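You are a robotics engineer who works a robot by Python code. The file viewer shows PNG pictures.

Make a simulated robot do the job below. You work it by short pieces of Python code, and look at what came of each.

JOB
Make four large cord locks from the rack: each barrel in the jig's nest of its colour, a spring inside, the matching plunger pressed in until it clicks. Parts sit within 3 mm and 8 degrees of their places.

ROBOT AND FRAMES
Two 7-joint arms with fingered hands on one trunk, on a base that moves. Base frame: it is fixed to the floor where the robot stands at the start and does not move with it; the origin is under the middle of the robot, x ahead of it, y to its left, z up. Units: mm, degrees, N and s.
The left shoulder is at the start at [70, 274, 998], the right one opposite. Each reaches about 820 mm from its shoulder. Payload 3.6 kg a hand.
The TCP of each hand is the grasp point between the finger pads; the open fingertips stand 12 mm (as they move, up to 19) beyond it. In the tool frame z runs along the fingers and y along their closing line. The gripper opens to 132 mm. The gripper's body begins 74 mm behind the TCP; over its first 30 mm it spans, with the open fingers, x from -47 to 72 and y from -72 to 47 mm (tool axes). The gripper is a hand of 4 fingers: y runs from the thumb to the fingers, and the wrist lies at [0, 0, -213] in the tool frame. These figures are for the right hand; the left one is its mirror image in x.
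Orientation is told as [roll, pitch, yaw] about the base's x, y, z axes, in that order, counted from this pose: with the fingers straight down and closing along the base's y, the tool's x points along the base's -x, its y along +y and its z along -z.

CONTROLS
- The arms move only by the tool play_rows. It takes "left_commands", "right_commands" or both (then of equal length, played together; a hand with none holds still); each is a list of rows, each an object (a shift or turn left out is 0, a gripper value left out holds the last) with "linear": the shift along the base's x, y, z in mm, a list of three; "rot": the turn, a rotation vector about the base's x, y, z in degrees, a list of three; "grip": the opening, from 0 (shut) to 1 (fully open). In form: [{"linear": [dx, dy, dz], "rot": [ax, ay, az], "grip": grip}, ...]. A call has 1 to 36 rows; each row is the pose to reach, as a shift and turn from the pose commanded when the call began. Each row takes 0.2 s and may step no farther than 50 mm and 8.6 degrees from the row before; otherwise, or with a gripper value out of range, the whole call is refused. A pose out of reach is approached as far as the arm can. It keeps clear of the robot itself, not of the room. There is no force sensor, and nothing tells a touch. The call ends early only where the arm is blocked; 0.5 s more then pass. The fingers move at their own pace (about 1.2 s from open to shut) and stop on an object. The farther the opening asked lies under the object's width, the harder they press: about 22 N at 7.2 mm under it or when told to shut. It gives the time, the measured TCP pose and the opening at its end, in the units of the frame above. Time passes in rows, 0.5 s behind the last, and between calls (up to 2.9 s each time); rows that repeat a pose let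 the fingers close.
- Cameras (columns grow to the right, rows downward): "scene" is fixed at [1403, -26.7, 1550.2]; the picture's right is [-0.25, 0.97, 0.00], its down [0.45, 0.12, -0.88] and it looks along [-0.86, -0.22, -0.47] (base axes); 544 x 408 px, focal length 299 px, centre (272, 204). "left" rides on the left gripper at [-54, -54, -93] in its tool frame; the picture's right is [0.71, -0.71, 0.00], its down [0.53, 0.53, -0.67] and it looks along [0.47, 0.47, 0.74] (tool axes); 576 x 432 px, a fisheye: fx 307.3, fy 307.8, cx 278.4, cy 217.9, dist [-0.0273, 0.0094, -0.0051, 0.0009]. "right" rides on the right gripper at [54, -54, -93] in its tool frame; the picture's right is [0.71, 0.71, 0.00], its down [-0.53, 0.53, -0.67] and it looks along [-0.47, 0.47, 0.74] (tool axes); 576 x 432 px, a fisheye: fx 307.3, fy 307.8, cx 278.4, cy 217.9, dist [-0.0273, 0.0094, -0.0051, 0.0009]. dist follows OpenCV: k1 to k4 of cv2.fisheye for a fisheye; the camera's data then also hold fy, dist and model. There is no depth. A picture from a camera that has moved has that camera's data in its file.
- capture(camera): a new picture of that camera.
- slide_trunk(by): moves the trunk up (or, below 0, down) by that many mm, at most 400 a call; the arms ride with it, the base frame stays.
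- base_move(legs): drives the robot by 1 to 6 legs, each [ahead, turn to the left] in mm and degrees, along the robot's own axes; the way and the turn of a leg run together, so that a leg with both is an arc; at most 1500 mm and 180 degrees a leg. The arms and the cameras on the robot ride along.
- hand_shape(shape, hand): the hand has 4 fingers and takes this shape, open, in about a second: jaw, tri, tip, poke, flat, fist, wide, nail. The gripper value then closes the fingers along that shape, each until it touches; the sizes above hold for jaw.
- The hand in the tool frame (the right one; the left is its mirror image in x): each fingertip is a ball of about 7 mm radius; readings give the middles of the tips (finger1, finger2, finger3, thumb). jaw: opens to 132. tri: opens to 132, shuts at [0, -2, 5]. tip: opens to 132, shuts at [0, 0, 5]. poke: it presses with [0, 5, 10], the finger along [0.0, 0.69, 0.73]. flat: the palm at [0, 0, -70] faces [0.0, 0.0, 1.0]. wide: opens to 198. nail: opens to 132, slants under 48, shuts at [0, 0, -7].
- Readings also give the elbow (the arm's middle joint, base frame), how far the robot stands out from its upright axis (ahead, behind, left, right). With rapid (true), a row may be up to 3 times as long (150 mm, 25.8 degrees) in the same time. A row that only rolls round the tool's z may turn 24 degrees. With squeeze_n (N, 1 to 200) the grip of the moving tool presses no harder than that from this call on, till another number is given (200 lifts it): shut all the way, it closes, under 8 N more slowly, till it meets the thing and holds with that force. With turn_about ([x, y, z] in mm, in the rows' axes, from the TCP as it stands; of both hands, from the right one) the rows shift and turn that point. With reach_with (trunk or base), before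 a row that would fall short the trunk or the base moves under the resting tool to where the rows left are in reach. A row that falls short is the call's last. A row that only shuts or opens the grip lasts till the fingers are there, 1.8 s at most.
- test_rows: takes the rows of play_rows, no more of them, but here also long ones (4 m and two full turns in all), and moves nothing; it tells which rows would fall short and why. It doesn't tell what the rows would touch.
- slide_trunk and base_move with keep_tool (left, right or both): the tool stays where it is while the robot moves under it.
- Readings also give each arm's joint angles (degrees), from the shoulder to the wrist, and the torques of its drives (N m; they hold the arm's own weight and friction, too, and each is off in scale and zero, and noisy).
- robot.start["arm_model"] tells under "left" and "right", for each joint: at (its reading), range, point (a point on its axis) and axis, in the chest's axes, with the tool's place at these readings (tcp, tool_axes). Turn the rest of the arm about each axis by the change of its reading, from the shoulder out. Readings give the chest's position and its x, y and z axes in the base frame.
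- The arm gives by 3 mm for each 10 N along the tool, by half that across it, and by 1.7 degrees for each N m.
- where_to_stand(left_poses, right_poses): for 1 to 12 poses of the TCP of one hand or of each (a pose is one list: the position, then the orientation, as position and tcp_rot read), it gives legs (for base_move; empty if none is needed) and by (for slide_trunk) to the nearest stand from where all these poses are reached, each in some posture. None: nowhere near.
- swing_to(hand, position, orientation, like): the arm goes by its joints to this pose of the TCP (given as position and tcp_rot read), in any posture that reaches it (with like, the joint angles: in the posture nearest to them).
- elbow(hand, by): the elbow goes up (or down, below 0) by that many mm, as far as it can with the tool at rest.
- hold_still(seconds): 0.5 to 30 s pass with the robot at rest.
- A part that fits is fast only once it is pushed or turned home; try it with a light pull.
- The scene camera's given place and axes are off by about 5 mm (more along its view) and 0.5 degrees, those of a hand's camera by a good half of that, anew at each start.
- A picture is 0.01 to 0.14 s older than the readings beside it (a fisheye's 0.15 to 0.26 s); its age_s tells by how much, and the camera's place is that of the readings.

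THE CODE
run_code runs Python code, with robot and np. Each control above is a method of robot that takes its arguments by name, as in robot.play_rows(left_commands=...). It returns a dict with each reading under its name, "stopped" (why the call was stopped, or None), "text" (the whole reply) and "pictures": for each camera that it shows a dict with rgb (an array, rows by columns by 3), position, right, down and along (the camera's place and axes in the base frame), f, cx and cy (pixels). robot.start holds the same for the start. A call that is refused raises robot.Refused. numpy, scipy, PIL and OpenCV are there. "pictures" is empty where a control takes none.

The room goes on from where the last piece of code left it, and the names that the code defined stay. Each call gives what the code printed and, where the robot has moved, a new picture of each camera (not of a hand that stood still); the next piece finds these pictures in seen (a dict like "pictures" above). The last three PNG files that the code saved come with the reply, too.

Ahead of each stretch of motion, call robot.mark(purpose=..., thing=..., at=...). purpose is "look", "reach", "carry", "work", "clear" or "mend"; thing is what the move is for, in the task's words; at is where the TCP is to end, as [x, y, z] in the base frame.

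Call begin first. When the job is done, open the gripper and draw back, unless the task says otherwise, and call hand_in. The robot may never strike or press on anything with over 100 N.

Request:
begin()

```text
The code runs in /workdir/runs/start0.
t: 0.0
left_position: [526.8, 193.7, 1067.1]
left_tcp_rot: [0.0, 0.1, 0.1]
left_gripper_width: 132.1
left_shape: jaw
left_fingertips: [[-73.1, -0.3, 4.8], [0.7, 73.5, 4.6], [73.3, 0.0, 3.8], [0.1, -73.2, 5.3]]
left_joint angles: [120.8, 48.3, -70.5, 62.5, -70.4, 115.2, -43.5]
left_joint torques: [13.03, 2.77, 4.24, -1.5, -0.11, 0.06, -0.02]
left_elbow: [333.0, 356.2, 1153.1]
right_position: [448.7, -322.5, 1079.9]
right_tcp_rot: [0.0, 0.1, 0.0]
right_gripper_width: 132.0
right_shape: jaw
right_fingertips: [[72.1, -0.1, 5.1], [-0.6, 72.1, 5.4], [-71.6, 0.1, 5.8], [0.2, -72.8, 4.9]]
right_joint angles: [125.2, 75.2, -78.1, 84.7, -60.8, 115.2, 133.0]
right_joint torques: [10.62, -0.02, 4.04, -1.61, 0.04, 0.27, -0.04]
right_elbow: [244.4, -475.4, 1157.5]
trunk travel left (down, up): [-250.0, 426.0]
robot x, y, heading: [-3.0, -1.4, -0.0]
stands out: [608.0, 250.0, 428.0, 548.0]
chest position: [30.5, -0.6, 971.8]
chest axes: [[0.9904, 0.0, -0.1382], [0.0, 1.0, 0.0], [0.1382, 0.0, 0.9904]]
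at 0 s; pictures: scene, right, left
```

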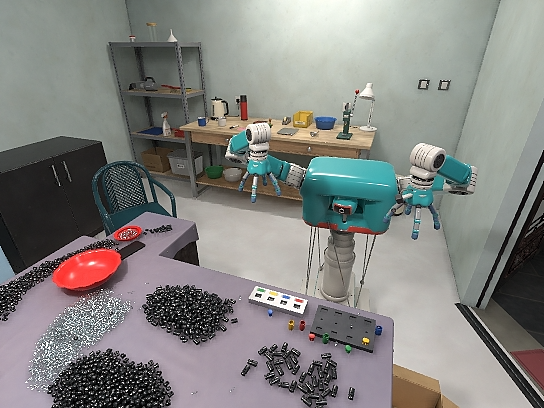

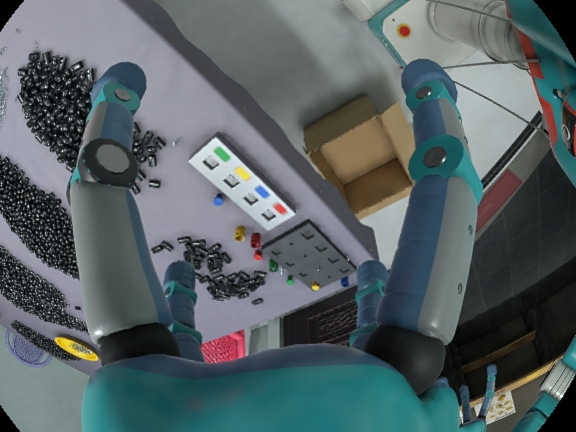

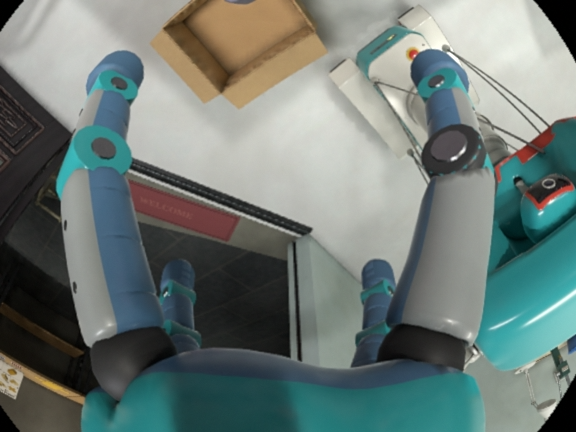

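```python
from PIL import Image
import cv2, pprint
s=robot.start
for k,v in s.items():
    if k=='pictures':
        for c,p in v.items():
            print(c,{kk:(vv if kk!='rgb' else vv.shape) for kk,vv in p.items()})
    elif k!='text': print(k,v)
def crop(img,box,sc,name):
    x0,y0,x1,y1=box
    Image.fromarray(img[y0:y1,x0:x1]).resize(((x1-x0)*sc,(y1-y0)*sc),Image.BICUBIC).save(name)
crop(s['pictures']['scene']['rgb'],(230,270,400,380),7,'a.png')
crop(s['pictures']['right']['rgb'],(175,120,375,310),6,'b.png')
```

```text
stopped None
t 0.0
left_position [526.8, 193.7, 1067.1]
left_tcp_rot [0.0, 0.1, 0.1]
left_gripper_width 132.1
left_shape jaw
left_fingertips [[-73.1, -0.3, 4.8], [0.7, 73.5, 4.6], [73.3, 0.0, 3.8], [0.1, -73.2, 5.3]]
left_joint angles [120.8, 48.3, -70.5, 62.5, -70.4, 115.2, -43.5]
left_joint torques [13.03, 2.77, 4.24, -1.5, -0.11, 0.06, -0.02]
left_elbow [333.0, 356.2, 1153.1]
right_position [448.7, -322.5, 1079.9]
right_tcp_rot [0.0, 0.1, 0.0]
right_gripper_width 132.0
right_shape jaw
right_fingertips [[72.1, -0.1, 5.1], [-0.6, 72.1, 5.4], [-71.6, 0.1, 5.8], [0.2, -72.8, 4.9]]
right_joint angles [125.2, 75.2, -78.1, 84.7, -60.8, 115.2, 133.0]
right_joint torques [10.62, -0.02, 4.04, -1.61, 0.04, 0.27, -0.04]
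right_elbow [244.4, -475.4, 1157.5]
trunk travel left (down, up) [-250.0, 426.0]
robot x, y, heading [-3.0, -1.4, -0.0]
stands out [608.0, 250.0, 428.0, 548.0]
chest position [30.5, -0.6, 971.8]
chest axes [[0.9904, 0.0, -0.1382], [0.0, 1.0, 0.0], [0.1382, 0.0, 0.9904]]
scene {'position': array([1403. ,  -26.7, 1550.2]), 'right': array([-0.2514,  0.9679,  0.    ]), 'down': array([ 0.4512,  0.1172, -0.8847]), 'along': array([-0.8563, -0.2224, -0.4661]), 'f': 299.4, 'cx': 272.0, 'cy': 204.0, 'age_s': 0.105, 'rgb': (408, 544, 3)}
right {'position': array([ 393.8, -376.1, 1171.7]), 'right': array([-0.7077,  0.7065,  0.0011]), 'down': array([0.5267, 0.5267, 0.6672]), 'along': array([ 0.4709,  0.4728, -0.7448]), 'f': 307.3, 'cx': 278.4, 'cy': 217.9, 'fy': 307.8, 'dist': array([-0.0273,  0.0094, -0.0051,  0.0009]), 'model': 'fisheye', 'age_s': 0.209, 'rgb': (432, 576, 3)}
left {'position': array([ 581.1,  137.7, 1159.4]), 'right': array([-0.7079, -0.7063,  0.0015]), 'down': array([-0.5246,  0.527 ,  0.6686]), 'along': array([-0.4731,  0.4725, -0.7436]), 'f': 307.3, 'cx': 278.4, 'cy': 217.9, 'fy': 307.8, 'dist': array([-0.0273,  0.0094, -0.0051,  0.0009]), 'model': 'fisheye', 'age_s': 0.249, 'rgb': (432, 576, 3)}
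arm_model {'left': {'at': [120.84, 48.26, -70.46, 62.45, -70.43, 115.21, -43.5], 'range': [[-66.0, 170.0], [-23.0, 147.0], [-147.0, 147.0], [2.0, 144.0], [-164.0, 164.0], [-115.0, 115.0], [-172.0, 172.0]], 'point': [[18.8, 214.6, 1.4], [36.0, 273.6, 30.4], [104.8, 307.6, 84.1], [272.4, 359.9, 217.2], [339.5, 321.3, 275.1], [448.8, 192.8, 374.6], [456.4, 192.8, 320.1]], 'axis': [[0.0003, -0.9553, -0.2955], [-0.5135, -0.2537, 0.8197], [-0.7348, -0.3633, -0.5728], [0.6322, -0.0607, -0.7725], [-0.5578, 0.6563, -0.5081], [0.7185, 0.6883, 0.1002], [-0.1383, 0.0001, 0.9904]], 'slides': [False, False, False, False, False, False, False], 'tcp': [478.2, 192.8, 163.8], 'tool_axes': [[-0.9904, 0.0001, -0.1383], [0.0001, 1.0, -0.0001], [0.1383, -0.0001, -0.9904]]}, 'right': {'at': [125.23, 75.25, -78.13, 84.74, -60.84, 115.23, 133.0], 'range': [[-66.0, 170.0], [-23.0, 147.0], [-147.0, 147.0], [2.0, 144.0], [-164.0, 164.0], [-115.0, 115.0], [-172.0, 172.0]], 'point': [[18.8, -214.6, 1.4], [35.2, -273.2, 31.7], [75.5, -340.7, 82.5], [186.1, -478.0, 214.6], [252.1, -443.9, 276.5], [368.9, -323.1, 377.1], [376.5, -323.1, 322.6]], 'axis': [[-0.0003, -0.9553, 0.2955], [0.5777, -0.2414, -0.7797], [0.4315, -0.7205, 0.5428], [-0.7079, 0.1025, 0.6988], [0.5964, 0.6168, 0.5137], [-0.6754, 0.7315, -0.0942], [0.1382, 0.0001, -0.9904]], 'slides': [False, False, False, False, False, False, False], 'tcp': [398.3, -323.1, 166.2], 'tool_axes': [[-0.9904, 0.0001, -0.1382], [0.0001, 1.0, 0.0001], [0.1382, 0.0001, -0.9904]]}}
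at 0 s; pictures: a.png, b.png
```

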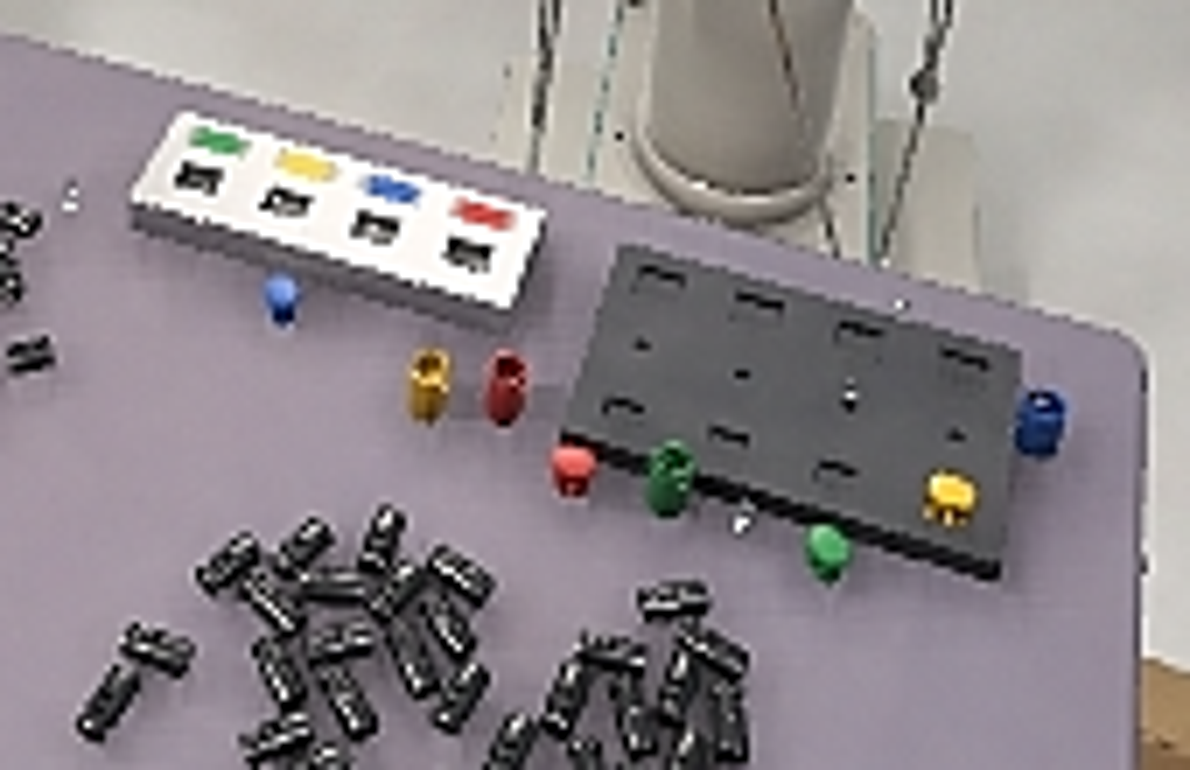

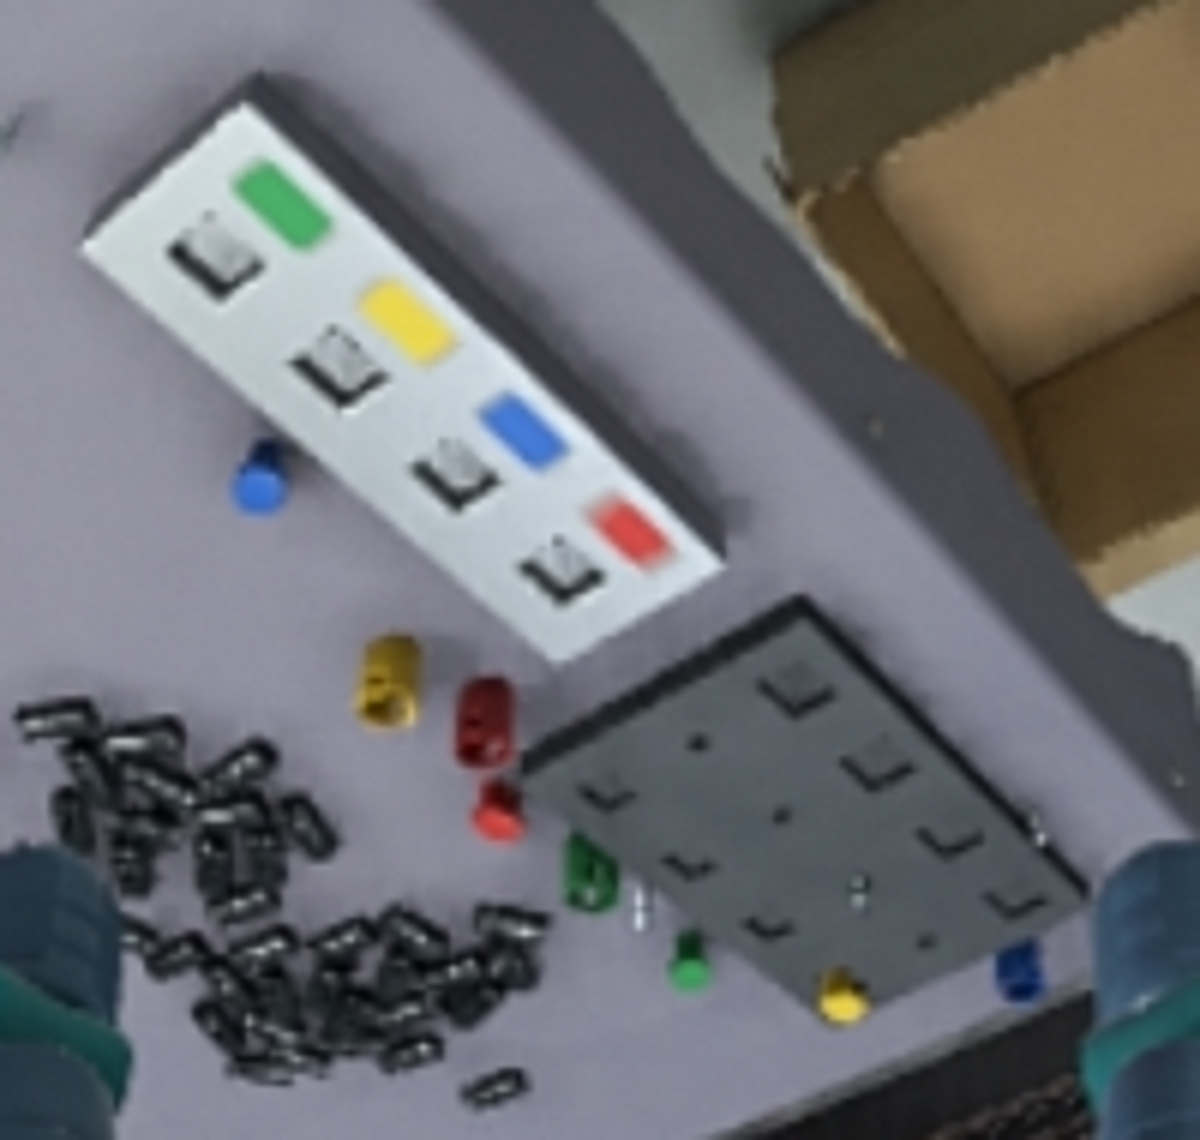

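```python
from scipy.spatial.transform import Rotation as Rot
from scipy.optimize import least_squares
np.set_printoptions(precision=1,suppress=True,linewidth=150)
def Rc(p): 
    R=np.array([p['right'],p['down'],p['along']],float).T
    u,_,vt=np.linalg.svd(R); return u@vt
def ray(p,uv):
    u,v=uv
    if p.get('model')=='fisheye':
        x=(u-p['cx'])/p['f']; y=(v-p['cy'])/p['fy']
        rd=np.hypot(x,y); th=rd; k=p['dist']
        for i in range(30):
            th=rd/(1+k[0]*th**2+k[1]*th**4+k[2]*th**6+k[3]*th**8)
        d=np.array([x/max(rd,1e-9)*np.sin(th),y/max(rd,1e-9)*np.sin(th),np.cos(th)])
    else:
        d=np.array([(u-p['cx'])/p['f'],(v-p['cy'])/p['f'],1]); d/=np.linalg.norm(d)
    return Rc(p)@d
def proj(p,X):
    X=np.asarray(X,float)
    c=(X-p['position'])@Rc(p)
    if p.get('model')=='fisheye':
        r=np.hypot(c[...,0],c[...,1]); th=np.arctan2(r,c[...,2]); k=p['dist']
        td=th*(1+k[0]*th**2+k[1]*th**4+k[2]*th**6+k[3]*th**8)
        r=np.maximum(r,1e-9)
        return np.stack([p['cx']+p['f']*td*c[...,0]/r,p['cy']+p['fy']*td*c[...,1]/r],-1)
    return np.stack([p['cx']+p['f']*c[...,0]/c[...,2],p['cy']+p['f']*c[...,1]/c[...,2]],-1)
def onz(p,uv,z):
    d=ray(p,uv); return p['position']+d*(z-p['position'][2])/d[2]
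def tri(obs):
    A=np.zeros((3,3));b=np.zeros(3)
    for p,uv in obs:
        d=ray(p,uv);M=np.eye(3)-np.outer(d,d);A+=M;b+=M@p['position']
    X=np.linalg.solve(A,b)
    return X,[np.round(proj(p,X)-np.array(uv),1) for p,uv in obs]
S0=s['pictures']['scene'];R0=s['pictures']['right']
def a(x,y): return (230+(x+.5)/7-.5,270+(y+.5)/7-.5)
def b(x,y): return (175+(x+.5)/6-.5,120+(y+.5)/6-.5)
pts={'jigA':((183,112),(245,102)),'jigB':((131,200),(82,247)),'jigC':((510,310),(557,662)),'jigD':((548,211),(724,565)),
'glab':((218,140),(282,205)),'ylab':((304,165),(407,322)),'blab':((391,188),(523,432)),'rlab':((482,213),(630,533)),
'bP':((282,291),(259,488)),'yB':((430,362),(387,706)),'rB':((508,364),(484,745)),'rP':((573,461),(498,820)),'gB':((674,457),(592,890)),'gP':((828,543),(690,970)),'yP':((951,490),(843,1002)),'bB':((1045,403),(1022,982)),
'rackA':((620,245),(803,612)),'rackB':((560,432),(523,778)),'rackD':((1021,352),(1087,900)),'s_rack':((850,396),(858,892)),'s_front':((742,518),(641,908)),'s_back':((900,303),(1038,830))}
for k,(p,q) in pts.items():
    print(k,*tri([(S0,a(*p)),(R0,b(*q))]))
def avg(cam,n=6):
    ims=[]
    for i in range(n):
        r=robot.capture(camera=cam); p=r['pictures'][cam]; ims.append(p['rgb'].astype(float))
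    p=dict(p); p['rgb']=np.clip(np.mean(ims,0)+.5,0,255).astype(np.uint8); 
    print('std',np.std(ims,0).mean(), 't', r.get('t'))
    return p
S1=avg('scene',3); R1=avg('right',3)
crop(S1['rgb'],(220,270,400,380),7,'a.png')
crop(R1['rgb'],(140,100,375,310),5,'b.png')
```

```text
jigA [ 603.  -297.7  763.9] [array([-0.2,  0. ]), array([0.5, 0.2])]
jigB [ 667.9 -304.2  762.4] [array([ 0., -0.]), array([-0., -0.])]
jigC [ 688.8 -108.1  761.2] [array([-0.2,  0.1]), array([0.3, 0.2])]
jigD [ 623.9 -100.6  762.8] [array([-0.4,  0.2]), array([0.8, 0.4])]
glab [ 619.2 -272.9  765.2] [array([-0.,  0.]), array([0., 0.])]
ylab [ 624.5 -225.3  764.3] [array([-0.,  0.]), array([0.1, 0. ])]
blab [ 629.2 -178.5  764.7] [array([-0.,  0.]), array([0.1, 0. ])]
rlab [ 634.2 -131.2  764.4] [array([-0.1,  0. ]), array([0.2, 0.1])]
bP [ 701.9 -216.5  758.3] [array([-0.1,  0. ]), array([0.1, 0. ])]
yB [ 734.8 -137.8  769.1] [array([-0.2,  0. ]), array([0.3, 0.1])]
rB [ 726.7 -103.4  768.4] [array([-0.3,  0.1]), array([0.5, 0.2])]
rP [761.2 -67.5 756.6] [array([-0.1,  0.1]), array([0.2, 0.1])]
gB [756.8 -25.3 766.4] [array([-0.5,  0.2]), array([0.6, 0.3])]
gP [774.7  43.  756.2] [array([-0.2,  0.1]), array([0.3, 0.2])]
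yP [741.2  92.9 764. ] [array([-0.3,  0.2]), array([0.4, 0.2])]
bB [684.9 134.  764.8] [array([-0.4,  0.3]), array([0.6, 0.4])]
rackA [626.  -62.8 751.9] [array([-0.2,  0.1]), array([0.4, 0.2])]
rackB [743.1 -74.4 752.3] [array([ 0.3, -0.1]), array([-0.4, -0.2])]
rackD [646.1 126.8 751.7] [array([-0.5,  0.4]), array([0.8, 0.5])]
s_rack [697.5  49.6 759.1] [array([-0.3,  0.2]), array([0.5, 0.3])]
s_front [766.3   7.4 750.1] [array([-0.1,  0. ]), array([0.1, 0.1])]
s_back [633.1  72.2 756.2] [array([-0.2,  0.1]), array([0.3, 0.2])]
std 0.5388250867871288 t None
std 3.7999513515077554 t None
at 0 s; pictures: a.png, b.png
```

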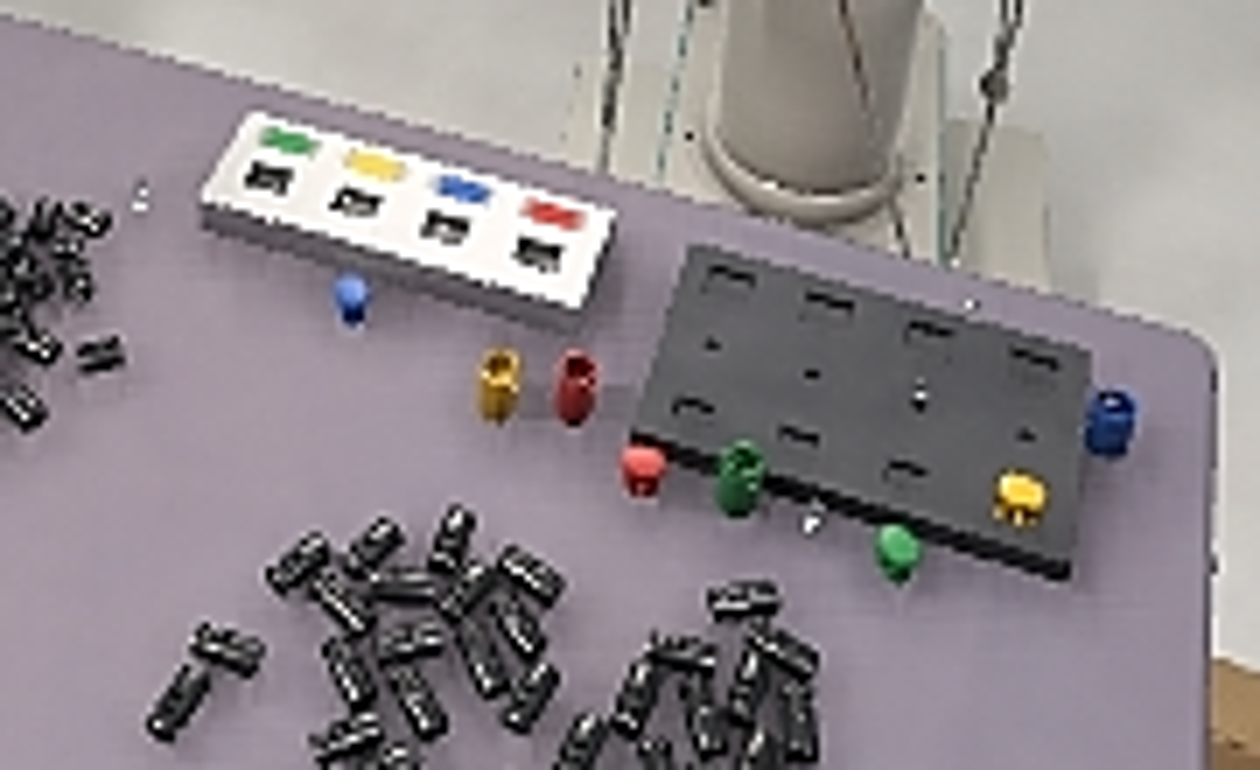

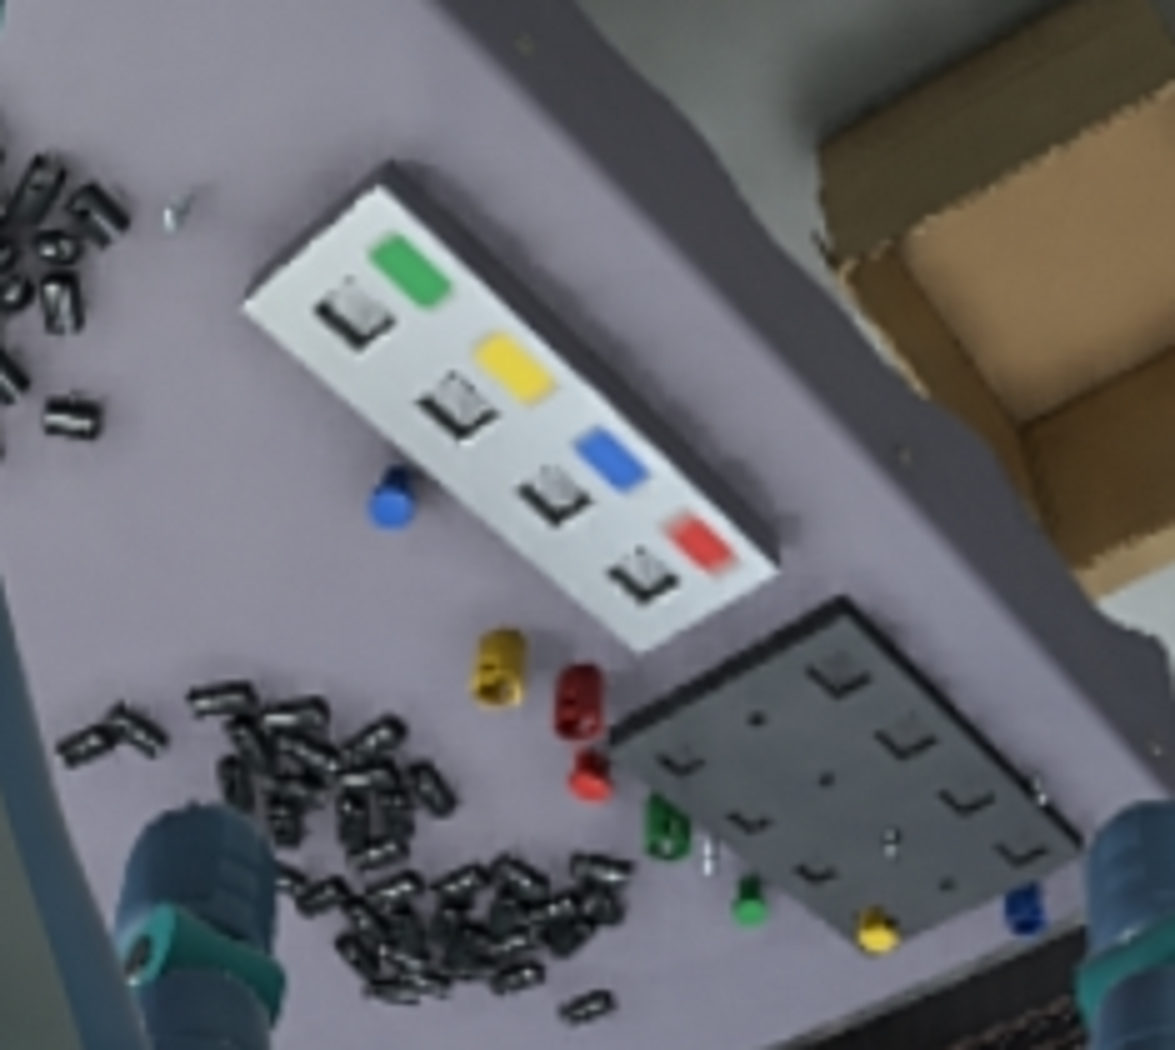

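```python
print('spring left',tri([(S1,(220+141.5/7-.5,270+197.5/7-.5)),(R1,(140+175.5/5-.5,100+212.5/5-.5))]))
for uv in [(197,266),(250,280),(330,302),(385,315),(393,322),(393,380),(195,222),(150,211)]:
    print('table edge',uv,onz(S1,uv,740))
for uv in [(304,130),(365,96),(410,150),(355,210),(397,102)]:
    print('box',uv,onz(R1,uv,250),onz(R1,uv,0))
L0=s['pictures']['left']
for uv in [(332,72),(345,60),(415,10),(400,157),(360,55),(395,28)]:
    print('base',uv,onz(L0,uv,100),onz(L0,uv,250))
poses=[[640,-275,760,0,0,0],[660,-130,760,0,0,0],[775,43,750,0,0,0],[685,134,755,0,0,0],[630,-350,750,0,0,0],[775,43,850,0,0,0],[685,134,850,0,0,0]]
print(robot.where_to_stand(right_poses=poses))
print(robot.where_to_stand(right_poses=[poses[0],poses[1],poses[4],[735,-138,760,0,0,0],[761,-67,750,0,0,0]],left_poses=[poses[1],poses[2],poses[3]]))
Image.fromarray(S1['rgb']).resize((1632,1224),Image.BICUBIC).save('a.png')
Image.fromarray(R1['rgb']).resize((1440,1080),Image.BICUBIC).save('b.png')
```

```text
spring left (array([ 662.5, -339.5,  750.3]), [array([-0.1, -0. ]), array([0.3, 0.1])])
table edge (197, 266) [ 529.7 -576.4  740. ]
table edge (250, 280) [ 554.6 -336.1  740. ]
table edge (330, 302) [591.1 -23.  740. ]
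table edge (385, 315) [603.2 163.4 740. ]
table edge (393, 322) [627.3 187.  740. ]
table edge (393, 380) [833.9 168.5 740. ]
table edge (195, 222) [ 210.3 -751.   740. ]
table edge (150, 211) [  165.9 -1048.7   740. ]
box (304, 130) [643.   -5.9 250. ] [710.5  94.5   0. ]
box (365, 96) [415.3  36.2 250. ] [421.2 148.    0. ]
box (410, 150) [406.7 312.7 250. ] [410.1 499.5   0. ]
box (355, 210) [728.2 396.9 250. ] [818.9 606.6   0. ]
box (397, 102) [342.5 123.6 250. ] [328.6 259.1   0. ]
base (332, 72) [256.4 196.8 100. ] [302.4 188.4 250. ]
base (345, 60) [260.2 132.5 100. ] [305.6 133.2 250. ]
base (415, 10) [ 249.5 -192.   100. ] [ 296.4 -145.3  250. ]
base (400, 157) [-212.1  208.5  100. ] [-99.8 198.5 250. ]
base (360, 55) [240.1  79.2 100. ] [288.4  87.5 250. ]
base (395, 28) [239.9 -86.4 100. ] [288.3 -54.7 250. ]
{'stopped': None, 'text': 'legs: [[0.0, -45.0], [106.1, 0.0], [0.0, 105.0]]\nby: 0.0', 'legs': [[0.0, -45.0], [106.1, 0.0], [0.0, 105.0]], 'by': 0.0, 'pictures': {}}
{'stopped': None, 'text': 'legs: [[0.0, -26.6], [335.4, 0.0], [0.0, 26.6]]\nby: -100.0', 'legs': [[0.0, -26.6], [335.4, 0.0], [0.0, 26.6]], 'by': -100.0, 'pictures': {}}
at 0 s; pictures: scene, a.png, b.png
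```

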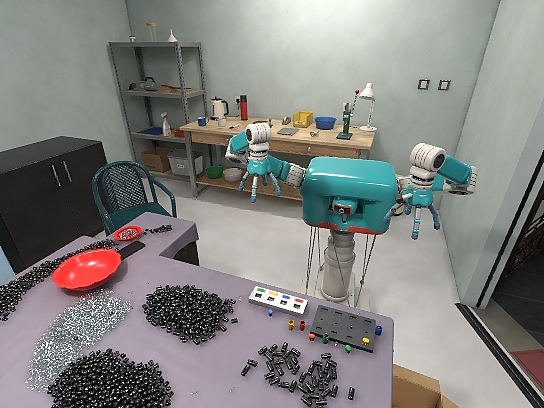

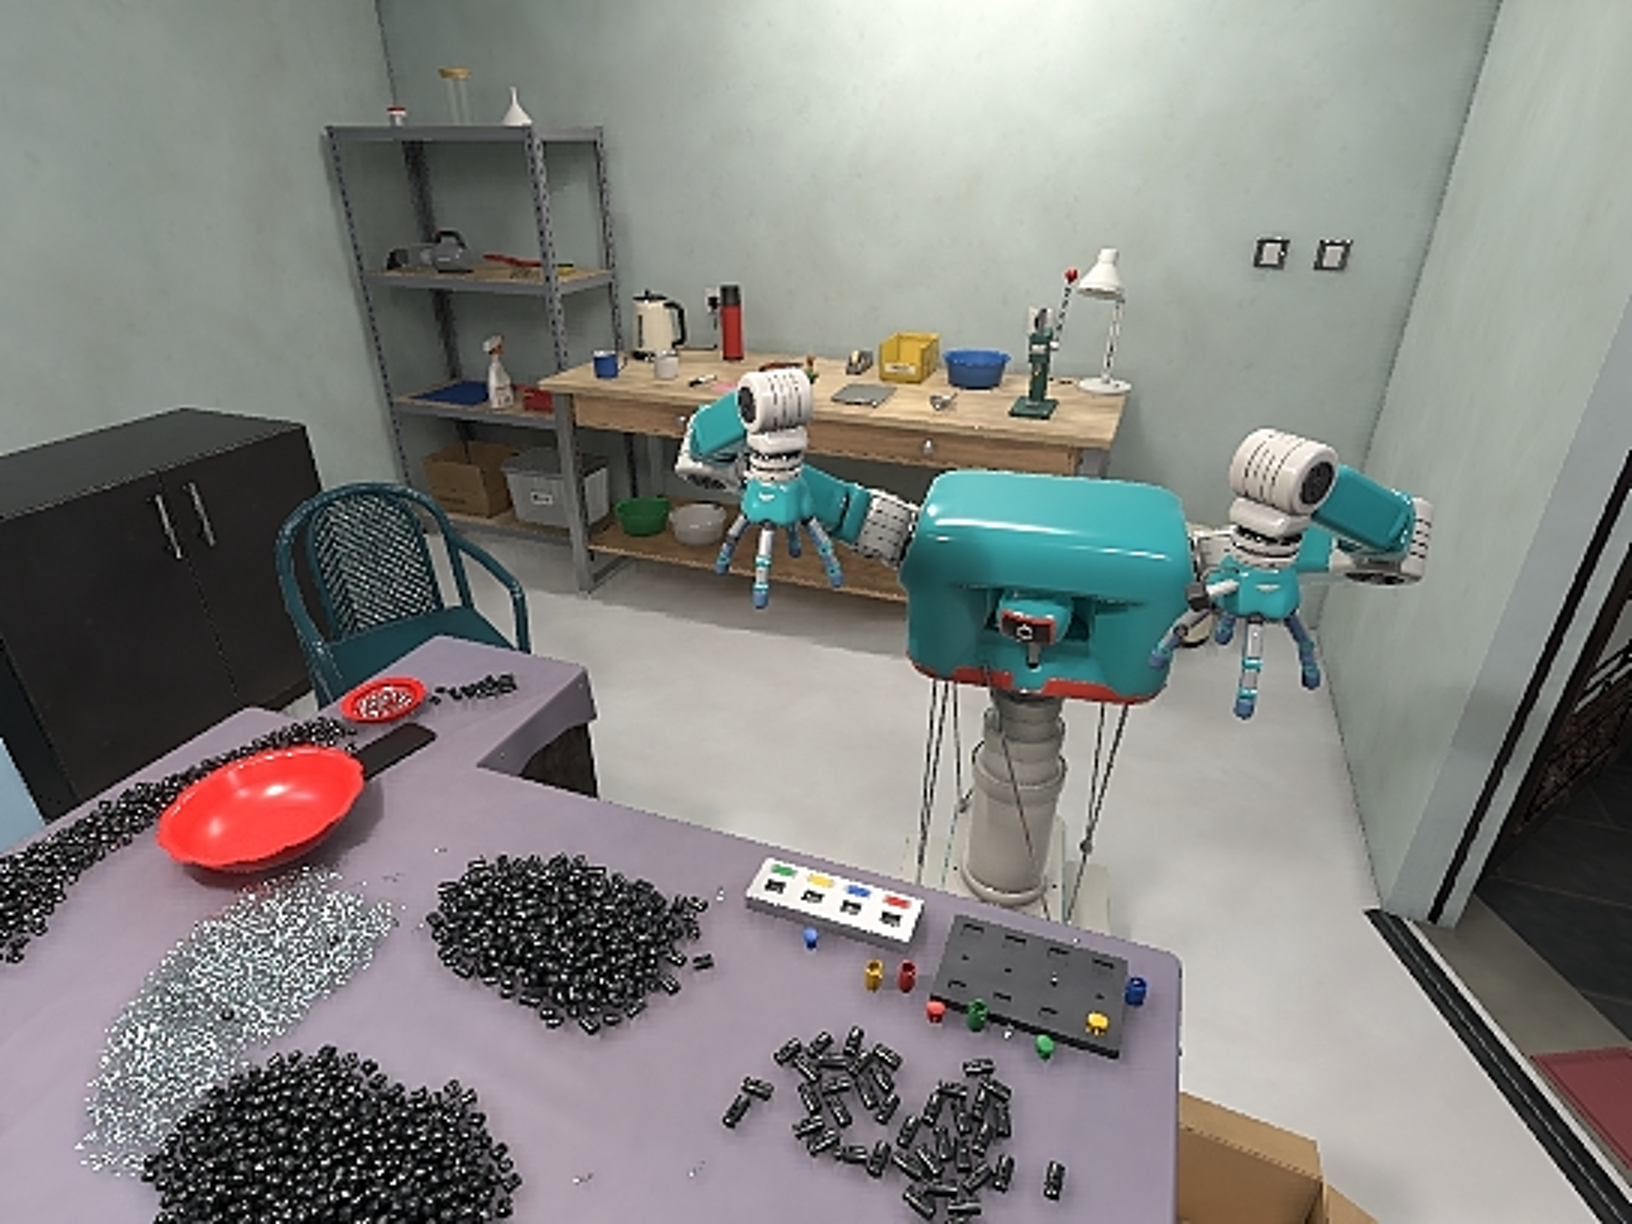

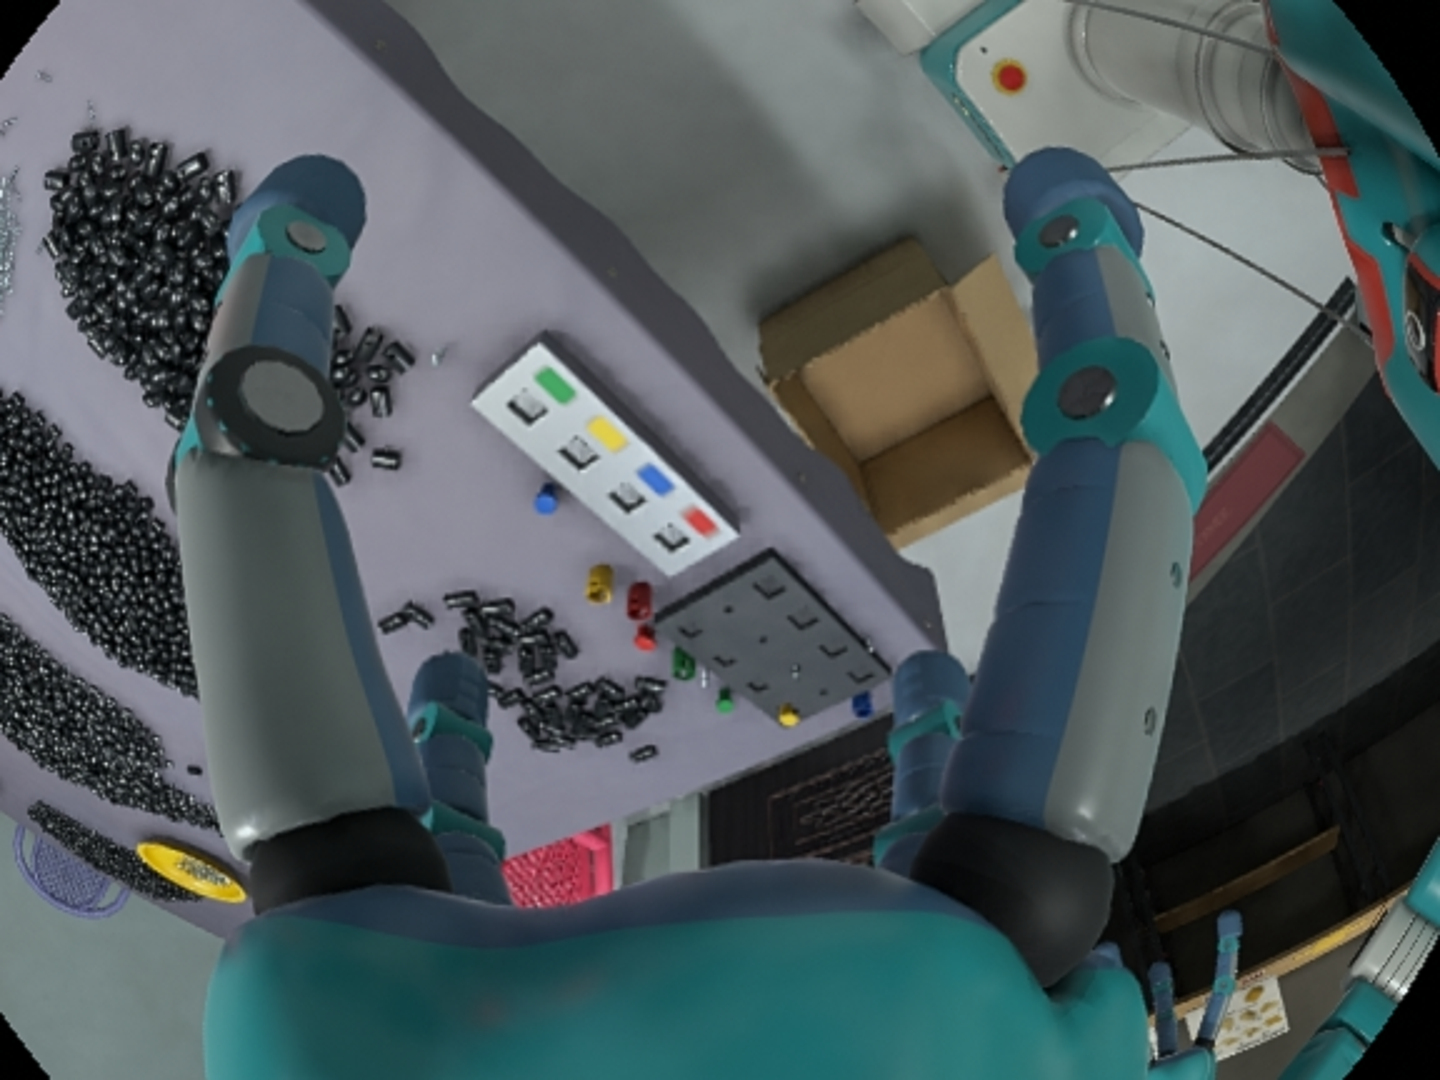

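```python
L1=avg('left',4)
crop(L1['rgb'],(130,0,470,170),4,'a.png')
crop(R1['rgb'],(280,0,450,230),5,'b.png')
```

```text
std 2.046170878861086 t None
at 0 s; pictures: a.png, b.png
```

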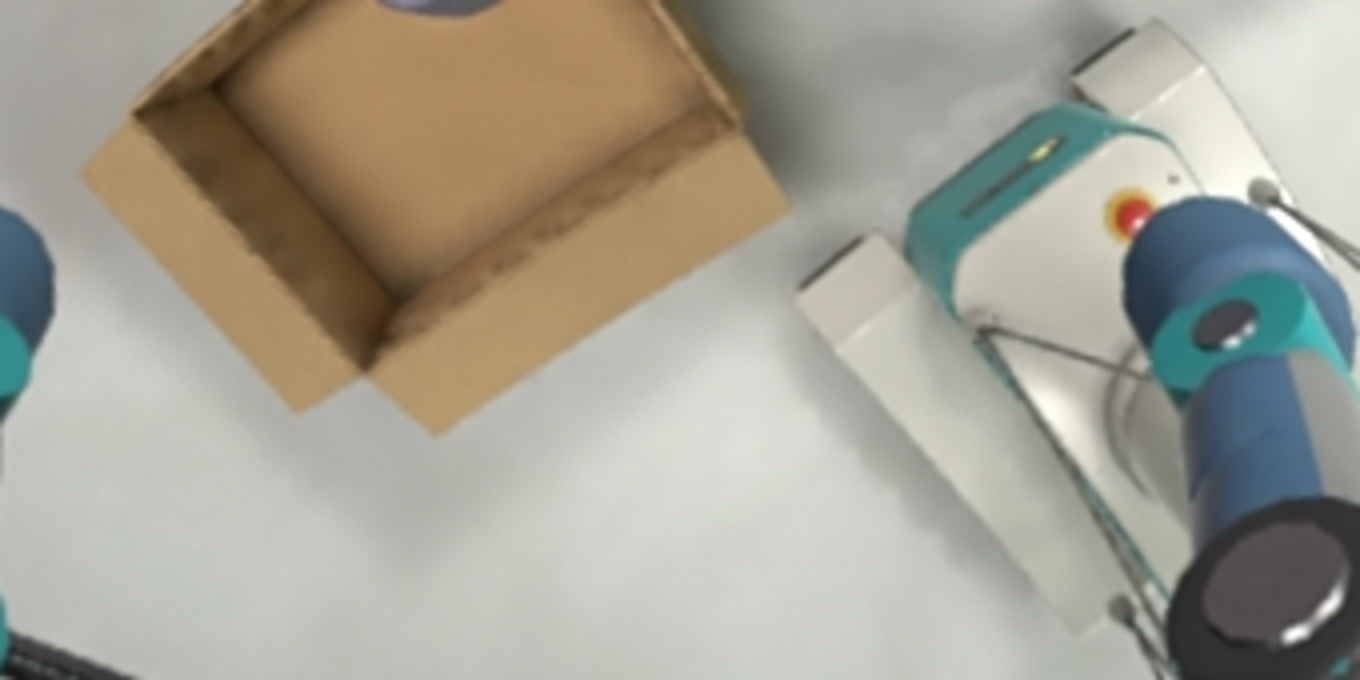

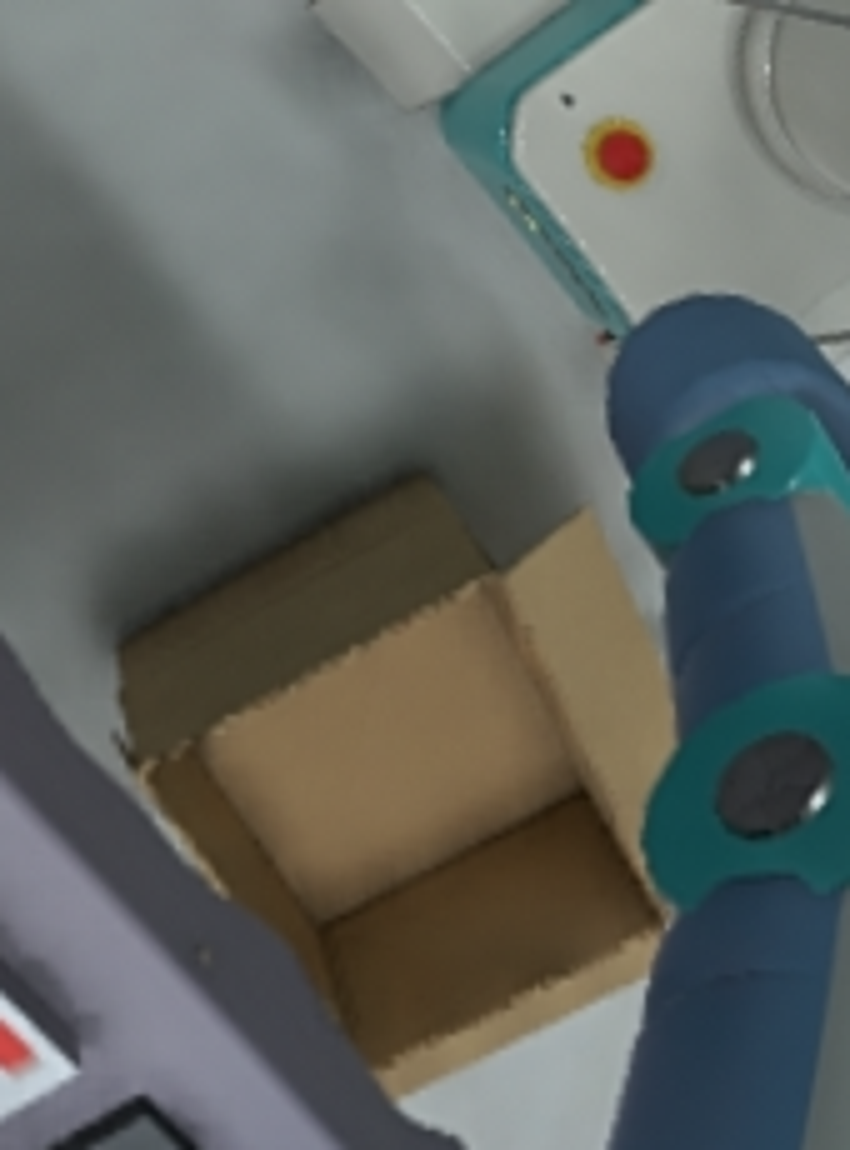

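```python
la=lambda x,y:(130+(x+.5)/4-.5,(y+.5)/4-.5)
rb=lambda x,y:(280+(x+.5)/5-.5,(y+.5)/5-.5)
print('flap',tri([(L1,la(791,209)),(R1,rb(588,507))]))
print('rim',tri([(L1,la(742,128)),(R1,rb(497,574))]))
print('rim2',tri([(L1,la(368,370)),(R1,rb(662,925))]))
print('estop',tri([(L1,la(1131,217)),(R1,rb(622,156))]))
print('fender',tri([(L1,la(1080,75)),(R1,rb(410,106))]))
AM=s['arm_model']['right']
def fk(q,AM=AM):
    R=np.eye(3);t=np.zeros(3);pts=[]
    for i in range(7):
        ax=np.array(AM['axis'][i]);ax/=np.linalg.norm(ax);p=np.array(AM['point'][i])
        pts.append(R@p+t)
        Ri=Rot.from_rotvec(ax*np.radians(q[i]-AM['at'][i])).as_matrix()
        t=R@(p-Ri@p)+t;R=R@Ri
    return R@np.array(AM['tcp'])+t,R@np.array(AM['tool_axes']).T,pts
Cp=np.array(s['chest position']);Ca=np.array(s['chest axes']).T
p,R,pts_=fk(AM['at']);print(Ca@p+Cp,Ca@R,[Ca@x+Cp for x in pts_])
print(s['right_position'])
```

```text
flap (array([338.7, 158.6, 177.5]), [array([0.4, 0.9]), array([-0.9,  0.2])])
rim (array([421.2, 140.7, 209.4]), [array([0.3, 0.6]), array([-0.5,  0.1])])
rim2 (array([486.6, 484.7, 216.8]), [array([0.5, 0.9]), array([-0.8,  0.2])])
estop (array([177.9, -52.7, 234. ]), [array([0.3, 0.9]), array([-0.9,  0.2])])
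fender (array([ 248.9, -125.3,   86.4]), [array([0.5, 1.3]), array([-1.3,  0.4])])
[ 447.9 -323.7 1081.4] [[-1.  0.  0.]
 [ 0.  1.  0.]
 [ 0.  0. -1.]] [array([  49.3, -215.2,  970.6]), array([  69.7, -273.8,  998.3]), array([ 116.7, -341.3, 1043.1]), array([ 244.5, -478.6, 1158.6]), array([ 318.4, -444.5, 1210.8]), array([ 448. , -323.7, 1294.3]), array([ 448. , -323.7, 1239.3])]
[448.7, -322.5, 1079.9]
at 0 s; pictures: none, as the robot has not moved
```

```python
R00=np.diag([-1.,1,-1])
def Rtool(rpy): return Rot.from_euler('xyz',rpy,degrees=True).as_matrix()@R00
rng=np.array(AM['range'])
def ik(P,R,stand,q0,dz=0):
    x,y,h=stand;Rb=Rot.from_euler('z',h,degrees=True).as_matrix()
    cp=Rb@(Cp+[3,1.4,dz])+[x,y,0];ca=Rb@Ca
    Pl=ca.T@(np.array(P)-cp);Rl=ca.T@R
    mid=rng.mean(1);half=(rng[:,1]-rng[:,0])/2
    def f(q):
        p,r,_=fk(q)
        return np.r_[p-Pl,200*Rot.from_matrix(r@Rl.T).as_rotvec(),0.7*((q-mid)/half)**2*[1,1,1,1,1,1,0]]
    r=least_squares(f,np.clip(q0,rng[:,0]+1,rng[:,1]-1),bounds=(np.r_[rng[:6,0],-400],np.r_[rng[:6,1],400]))
    return r.x,np.linalg.norm(r.fun[:6])
T=[[645,-275,770],[660,-133,770],[775,43,750],[685,134,760],[662,-340,750],[735,-138,760],[633,72,750],[775,43,850],[660,-133,880]]
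for st in [(54,22,45),(65,15,35),(75,-75,60)]:
    print(st)
    for P in T:
        q,e=ik(P,Rtool([0,0,st[2]]),st,np.array([70,50,-50,70,-50,70,133.]))
        print(P,q,round(e,1))
```

```text
(54, 22, 45)
[645, -275, 770] [ 35.8 137.7 -76.5 114.1 -52.5  45.5  65.9] 0.0
[660, -133, 770] [ 32.8 122.8 -49.5 117.3 -68.6  58.6 100. ] 0.0
[775, 43, 750] [ 80.5  80.7 -80.8  78.8 -79.6  77.9 104.5] 0.0
[685, 134, 760] [ 88.7  73.5 -84.7  91.8 -81.2  77.9 125.9] 0.0
[662, -340, 750] [ 22.6 134.7 -78.7 102.8 -34.6  40.3  43. ] 0.0
[735, -138, 760] [ 22.3 110.4 -34.3  97.6 -71.3  68.7  92.1] 0.0
[633, 72, 750] [ 79.4  85.2 -77.1 112.1 -85.6  76.8 134.2] 0.0
[775, 43, 850] [ 93.9  83.5 -83.3  77.  -75.6  89.  103.2] 0.0
[660, -133, 880] [ 50.9 127.9 -49.4 113.5 -60.6  78.   96.4] 0.0
(65, 15, 35)
[645, -275, 770] [ 34.4 124.6 -55.2 113.3 -65.4  57.1  91.9] 0.0
[660, -133, 770] [ 58.9  99.9 -57.4 113.3 -81.7  77.8 119.7] 0.0
[775, 43, 750] [ 90.2  61.6 -87.5  66.3 -77.9  78.7 112. ] 0.0
[685, 134, 760] [ 96.2  54.6 -89.8  78.5 -78.3  77.6 131.9] 0.0
[662, -340, 750] [ 29.1 124.8 -60.9 103.7 -58.1  51.9  76.1] 0.0
[735, -138, 760] [ 71.1  92.7 -71.5  94.  -80.6  77.8 107.5] 0.0
[633, 72, 750] [ 91.8  67.4 -86.7 101.9 -83.6  75.9 142.6] 0.0
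[775, 43, 850] [101.4  63.9 -89.6  64.4 -73.   88.1 110.4] 0.0
[660, -133, 880] [ 76.5 103.1 -58.3 109.8 -72.4  92.8 117.8] 0.0
(75, -75, 60)
[645, -275, 770] [ 34.4 147.  -90.  124.7 -48.3  36.7  53.7] 16.2
[660, -133, 770] [ 44.2 135.4 -69.9 129.4 -68.5  50.1  94.6] 0.0
[775, 43, 750] [ 65.7  94.4 -68.8  90.  -79.8  76.3 100.9] 0.0
[685, 134, 760] [ 81.4  84.2 -78.9  98.2 -82.2  78.  121.2] 0.0
[662, -340, 750] [  3.6 144.7 -89.2 118.1   8.8  26.8  -6.1] 0.0
[735, -138, 760] [ 34.6 128.4 -64.1 111.7 -61.   51.5  81.7] 0.0
[633, 72, 750] [ 67.3  93.9 -66.5 118.  -85.9  76.4 130.6] 0.0
[775, 43, 850] [ 80.2  97.8 -70.5  88.3 -76.   89.5  99.7] 0.0
[660, -133, 880] [ 67.4 141.2 -67.5 125.2 -60.9  77.1  91.9] 0.0
at 0 s; pictures: none, as the robot has not moved
```

```python
robot.mark(purpose="reach",thing="barrels",at=[617,47,1080])
r=robot.base_move(legs=[[68,38]])
print(r['text'])
```

```text
t: 2.8
left_position: [373.8, 478.2, 1067.4]
left_tcp_rot: [0.0, 0.1, 38.7]
left_gripper_width: 132.1
left_shape: jaw
left_fingertips: [[-73.1, -0.3, 4.8], [0.7, 73.5, 4.6], [73.3, 0.0, 3.8], [0.1, -73.2, 5.3]]
left_joint angles: [120.8, 48.4, -70.4, 62.6, -70.4, 115.3, -43.5]
left_joint torques: [12.93, 2.33, 4.93, -2.15, -0.14, 0.02, -0.08]
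left_elbow: [117.6, 484.9, 1150.0]
right_position: [635.2, 25.8, 1080.0]
right_tcp_rot: [0.0, 0.0, 38.5]
right_gripper_width: 132.0
right_shape: jaw
right_fingertips: [[72.1, -0.1, 5.1], [-0.6, 72.1, 5.4], [-71.6, 0.1, 5.8], [0.2, -72.8, 4.9]]
right_joint angles: [125.2, 75.2, -78.1, 84.7, -60.8, 115.2, 133.1]
right_joint torques: [10.42, 0.02, 3.84, -1.87, 0.0, 0.32, 0.01]
right_elbow: [570.6, -223.5, 1160.5]
trunk travel left (down, up): [-250.0, 426.0]
robot x, y, heading: [83.3, -0.2, 38.4]
stands out: [608.0, 253.0, 429.0, 547.0]
chest position: [106.9, 16.7, 973.2]
chest axes: [[0.7743, 0.6175, -0.1384], [-0.6235, 0.7818, 0.0001], [0.1083, 0.0862, 0.9904]]
at 3 s; pictures: scene, right, left
```

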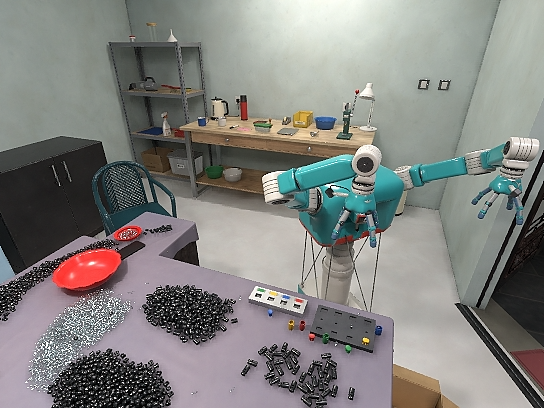

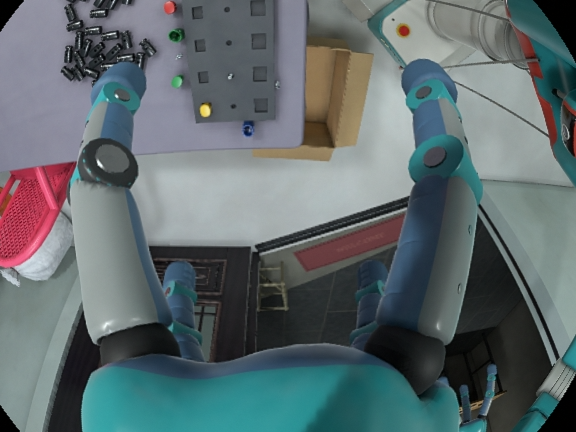

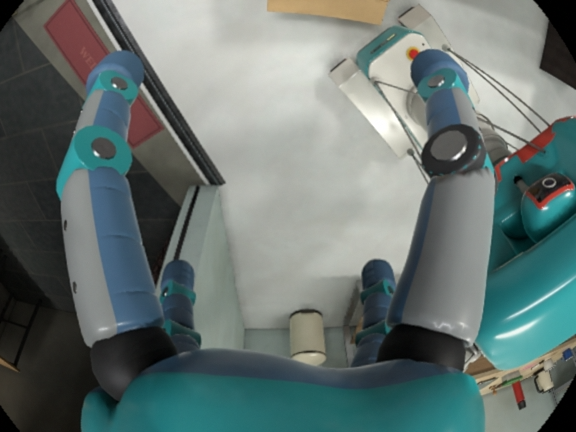

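```python
R2=avg('right',8)
print({k:v for k,v in R2.items() if k!='rgb'})
crop(R2['rgb'],(140,0,320,150),7,'a.png')
```

```text
std 4.819652704797581 t None
{'position': array([ 627.1,  -49.1, 1171.8]), 'right': array([-1. ,  0.1,  0. ]), 'down': array([0.1, 0.7, 0.7]), 'along': array([ 0.1,  0.7, -0.7]), 'f': 307.3, 'cx': 278.4, 'cy': 217.9, 'fy': 307.8, 'dist': array([-0.,  0., -0.,  0.]), 'model': 'fisheye', 'age_s': 0.228}
at 3 s; pictures: a.png
```

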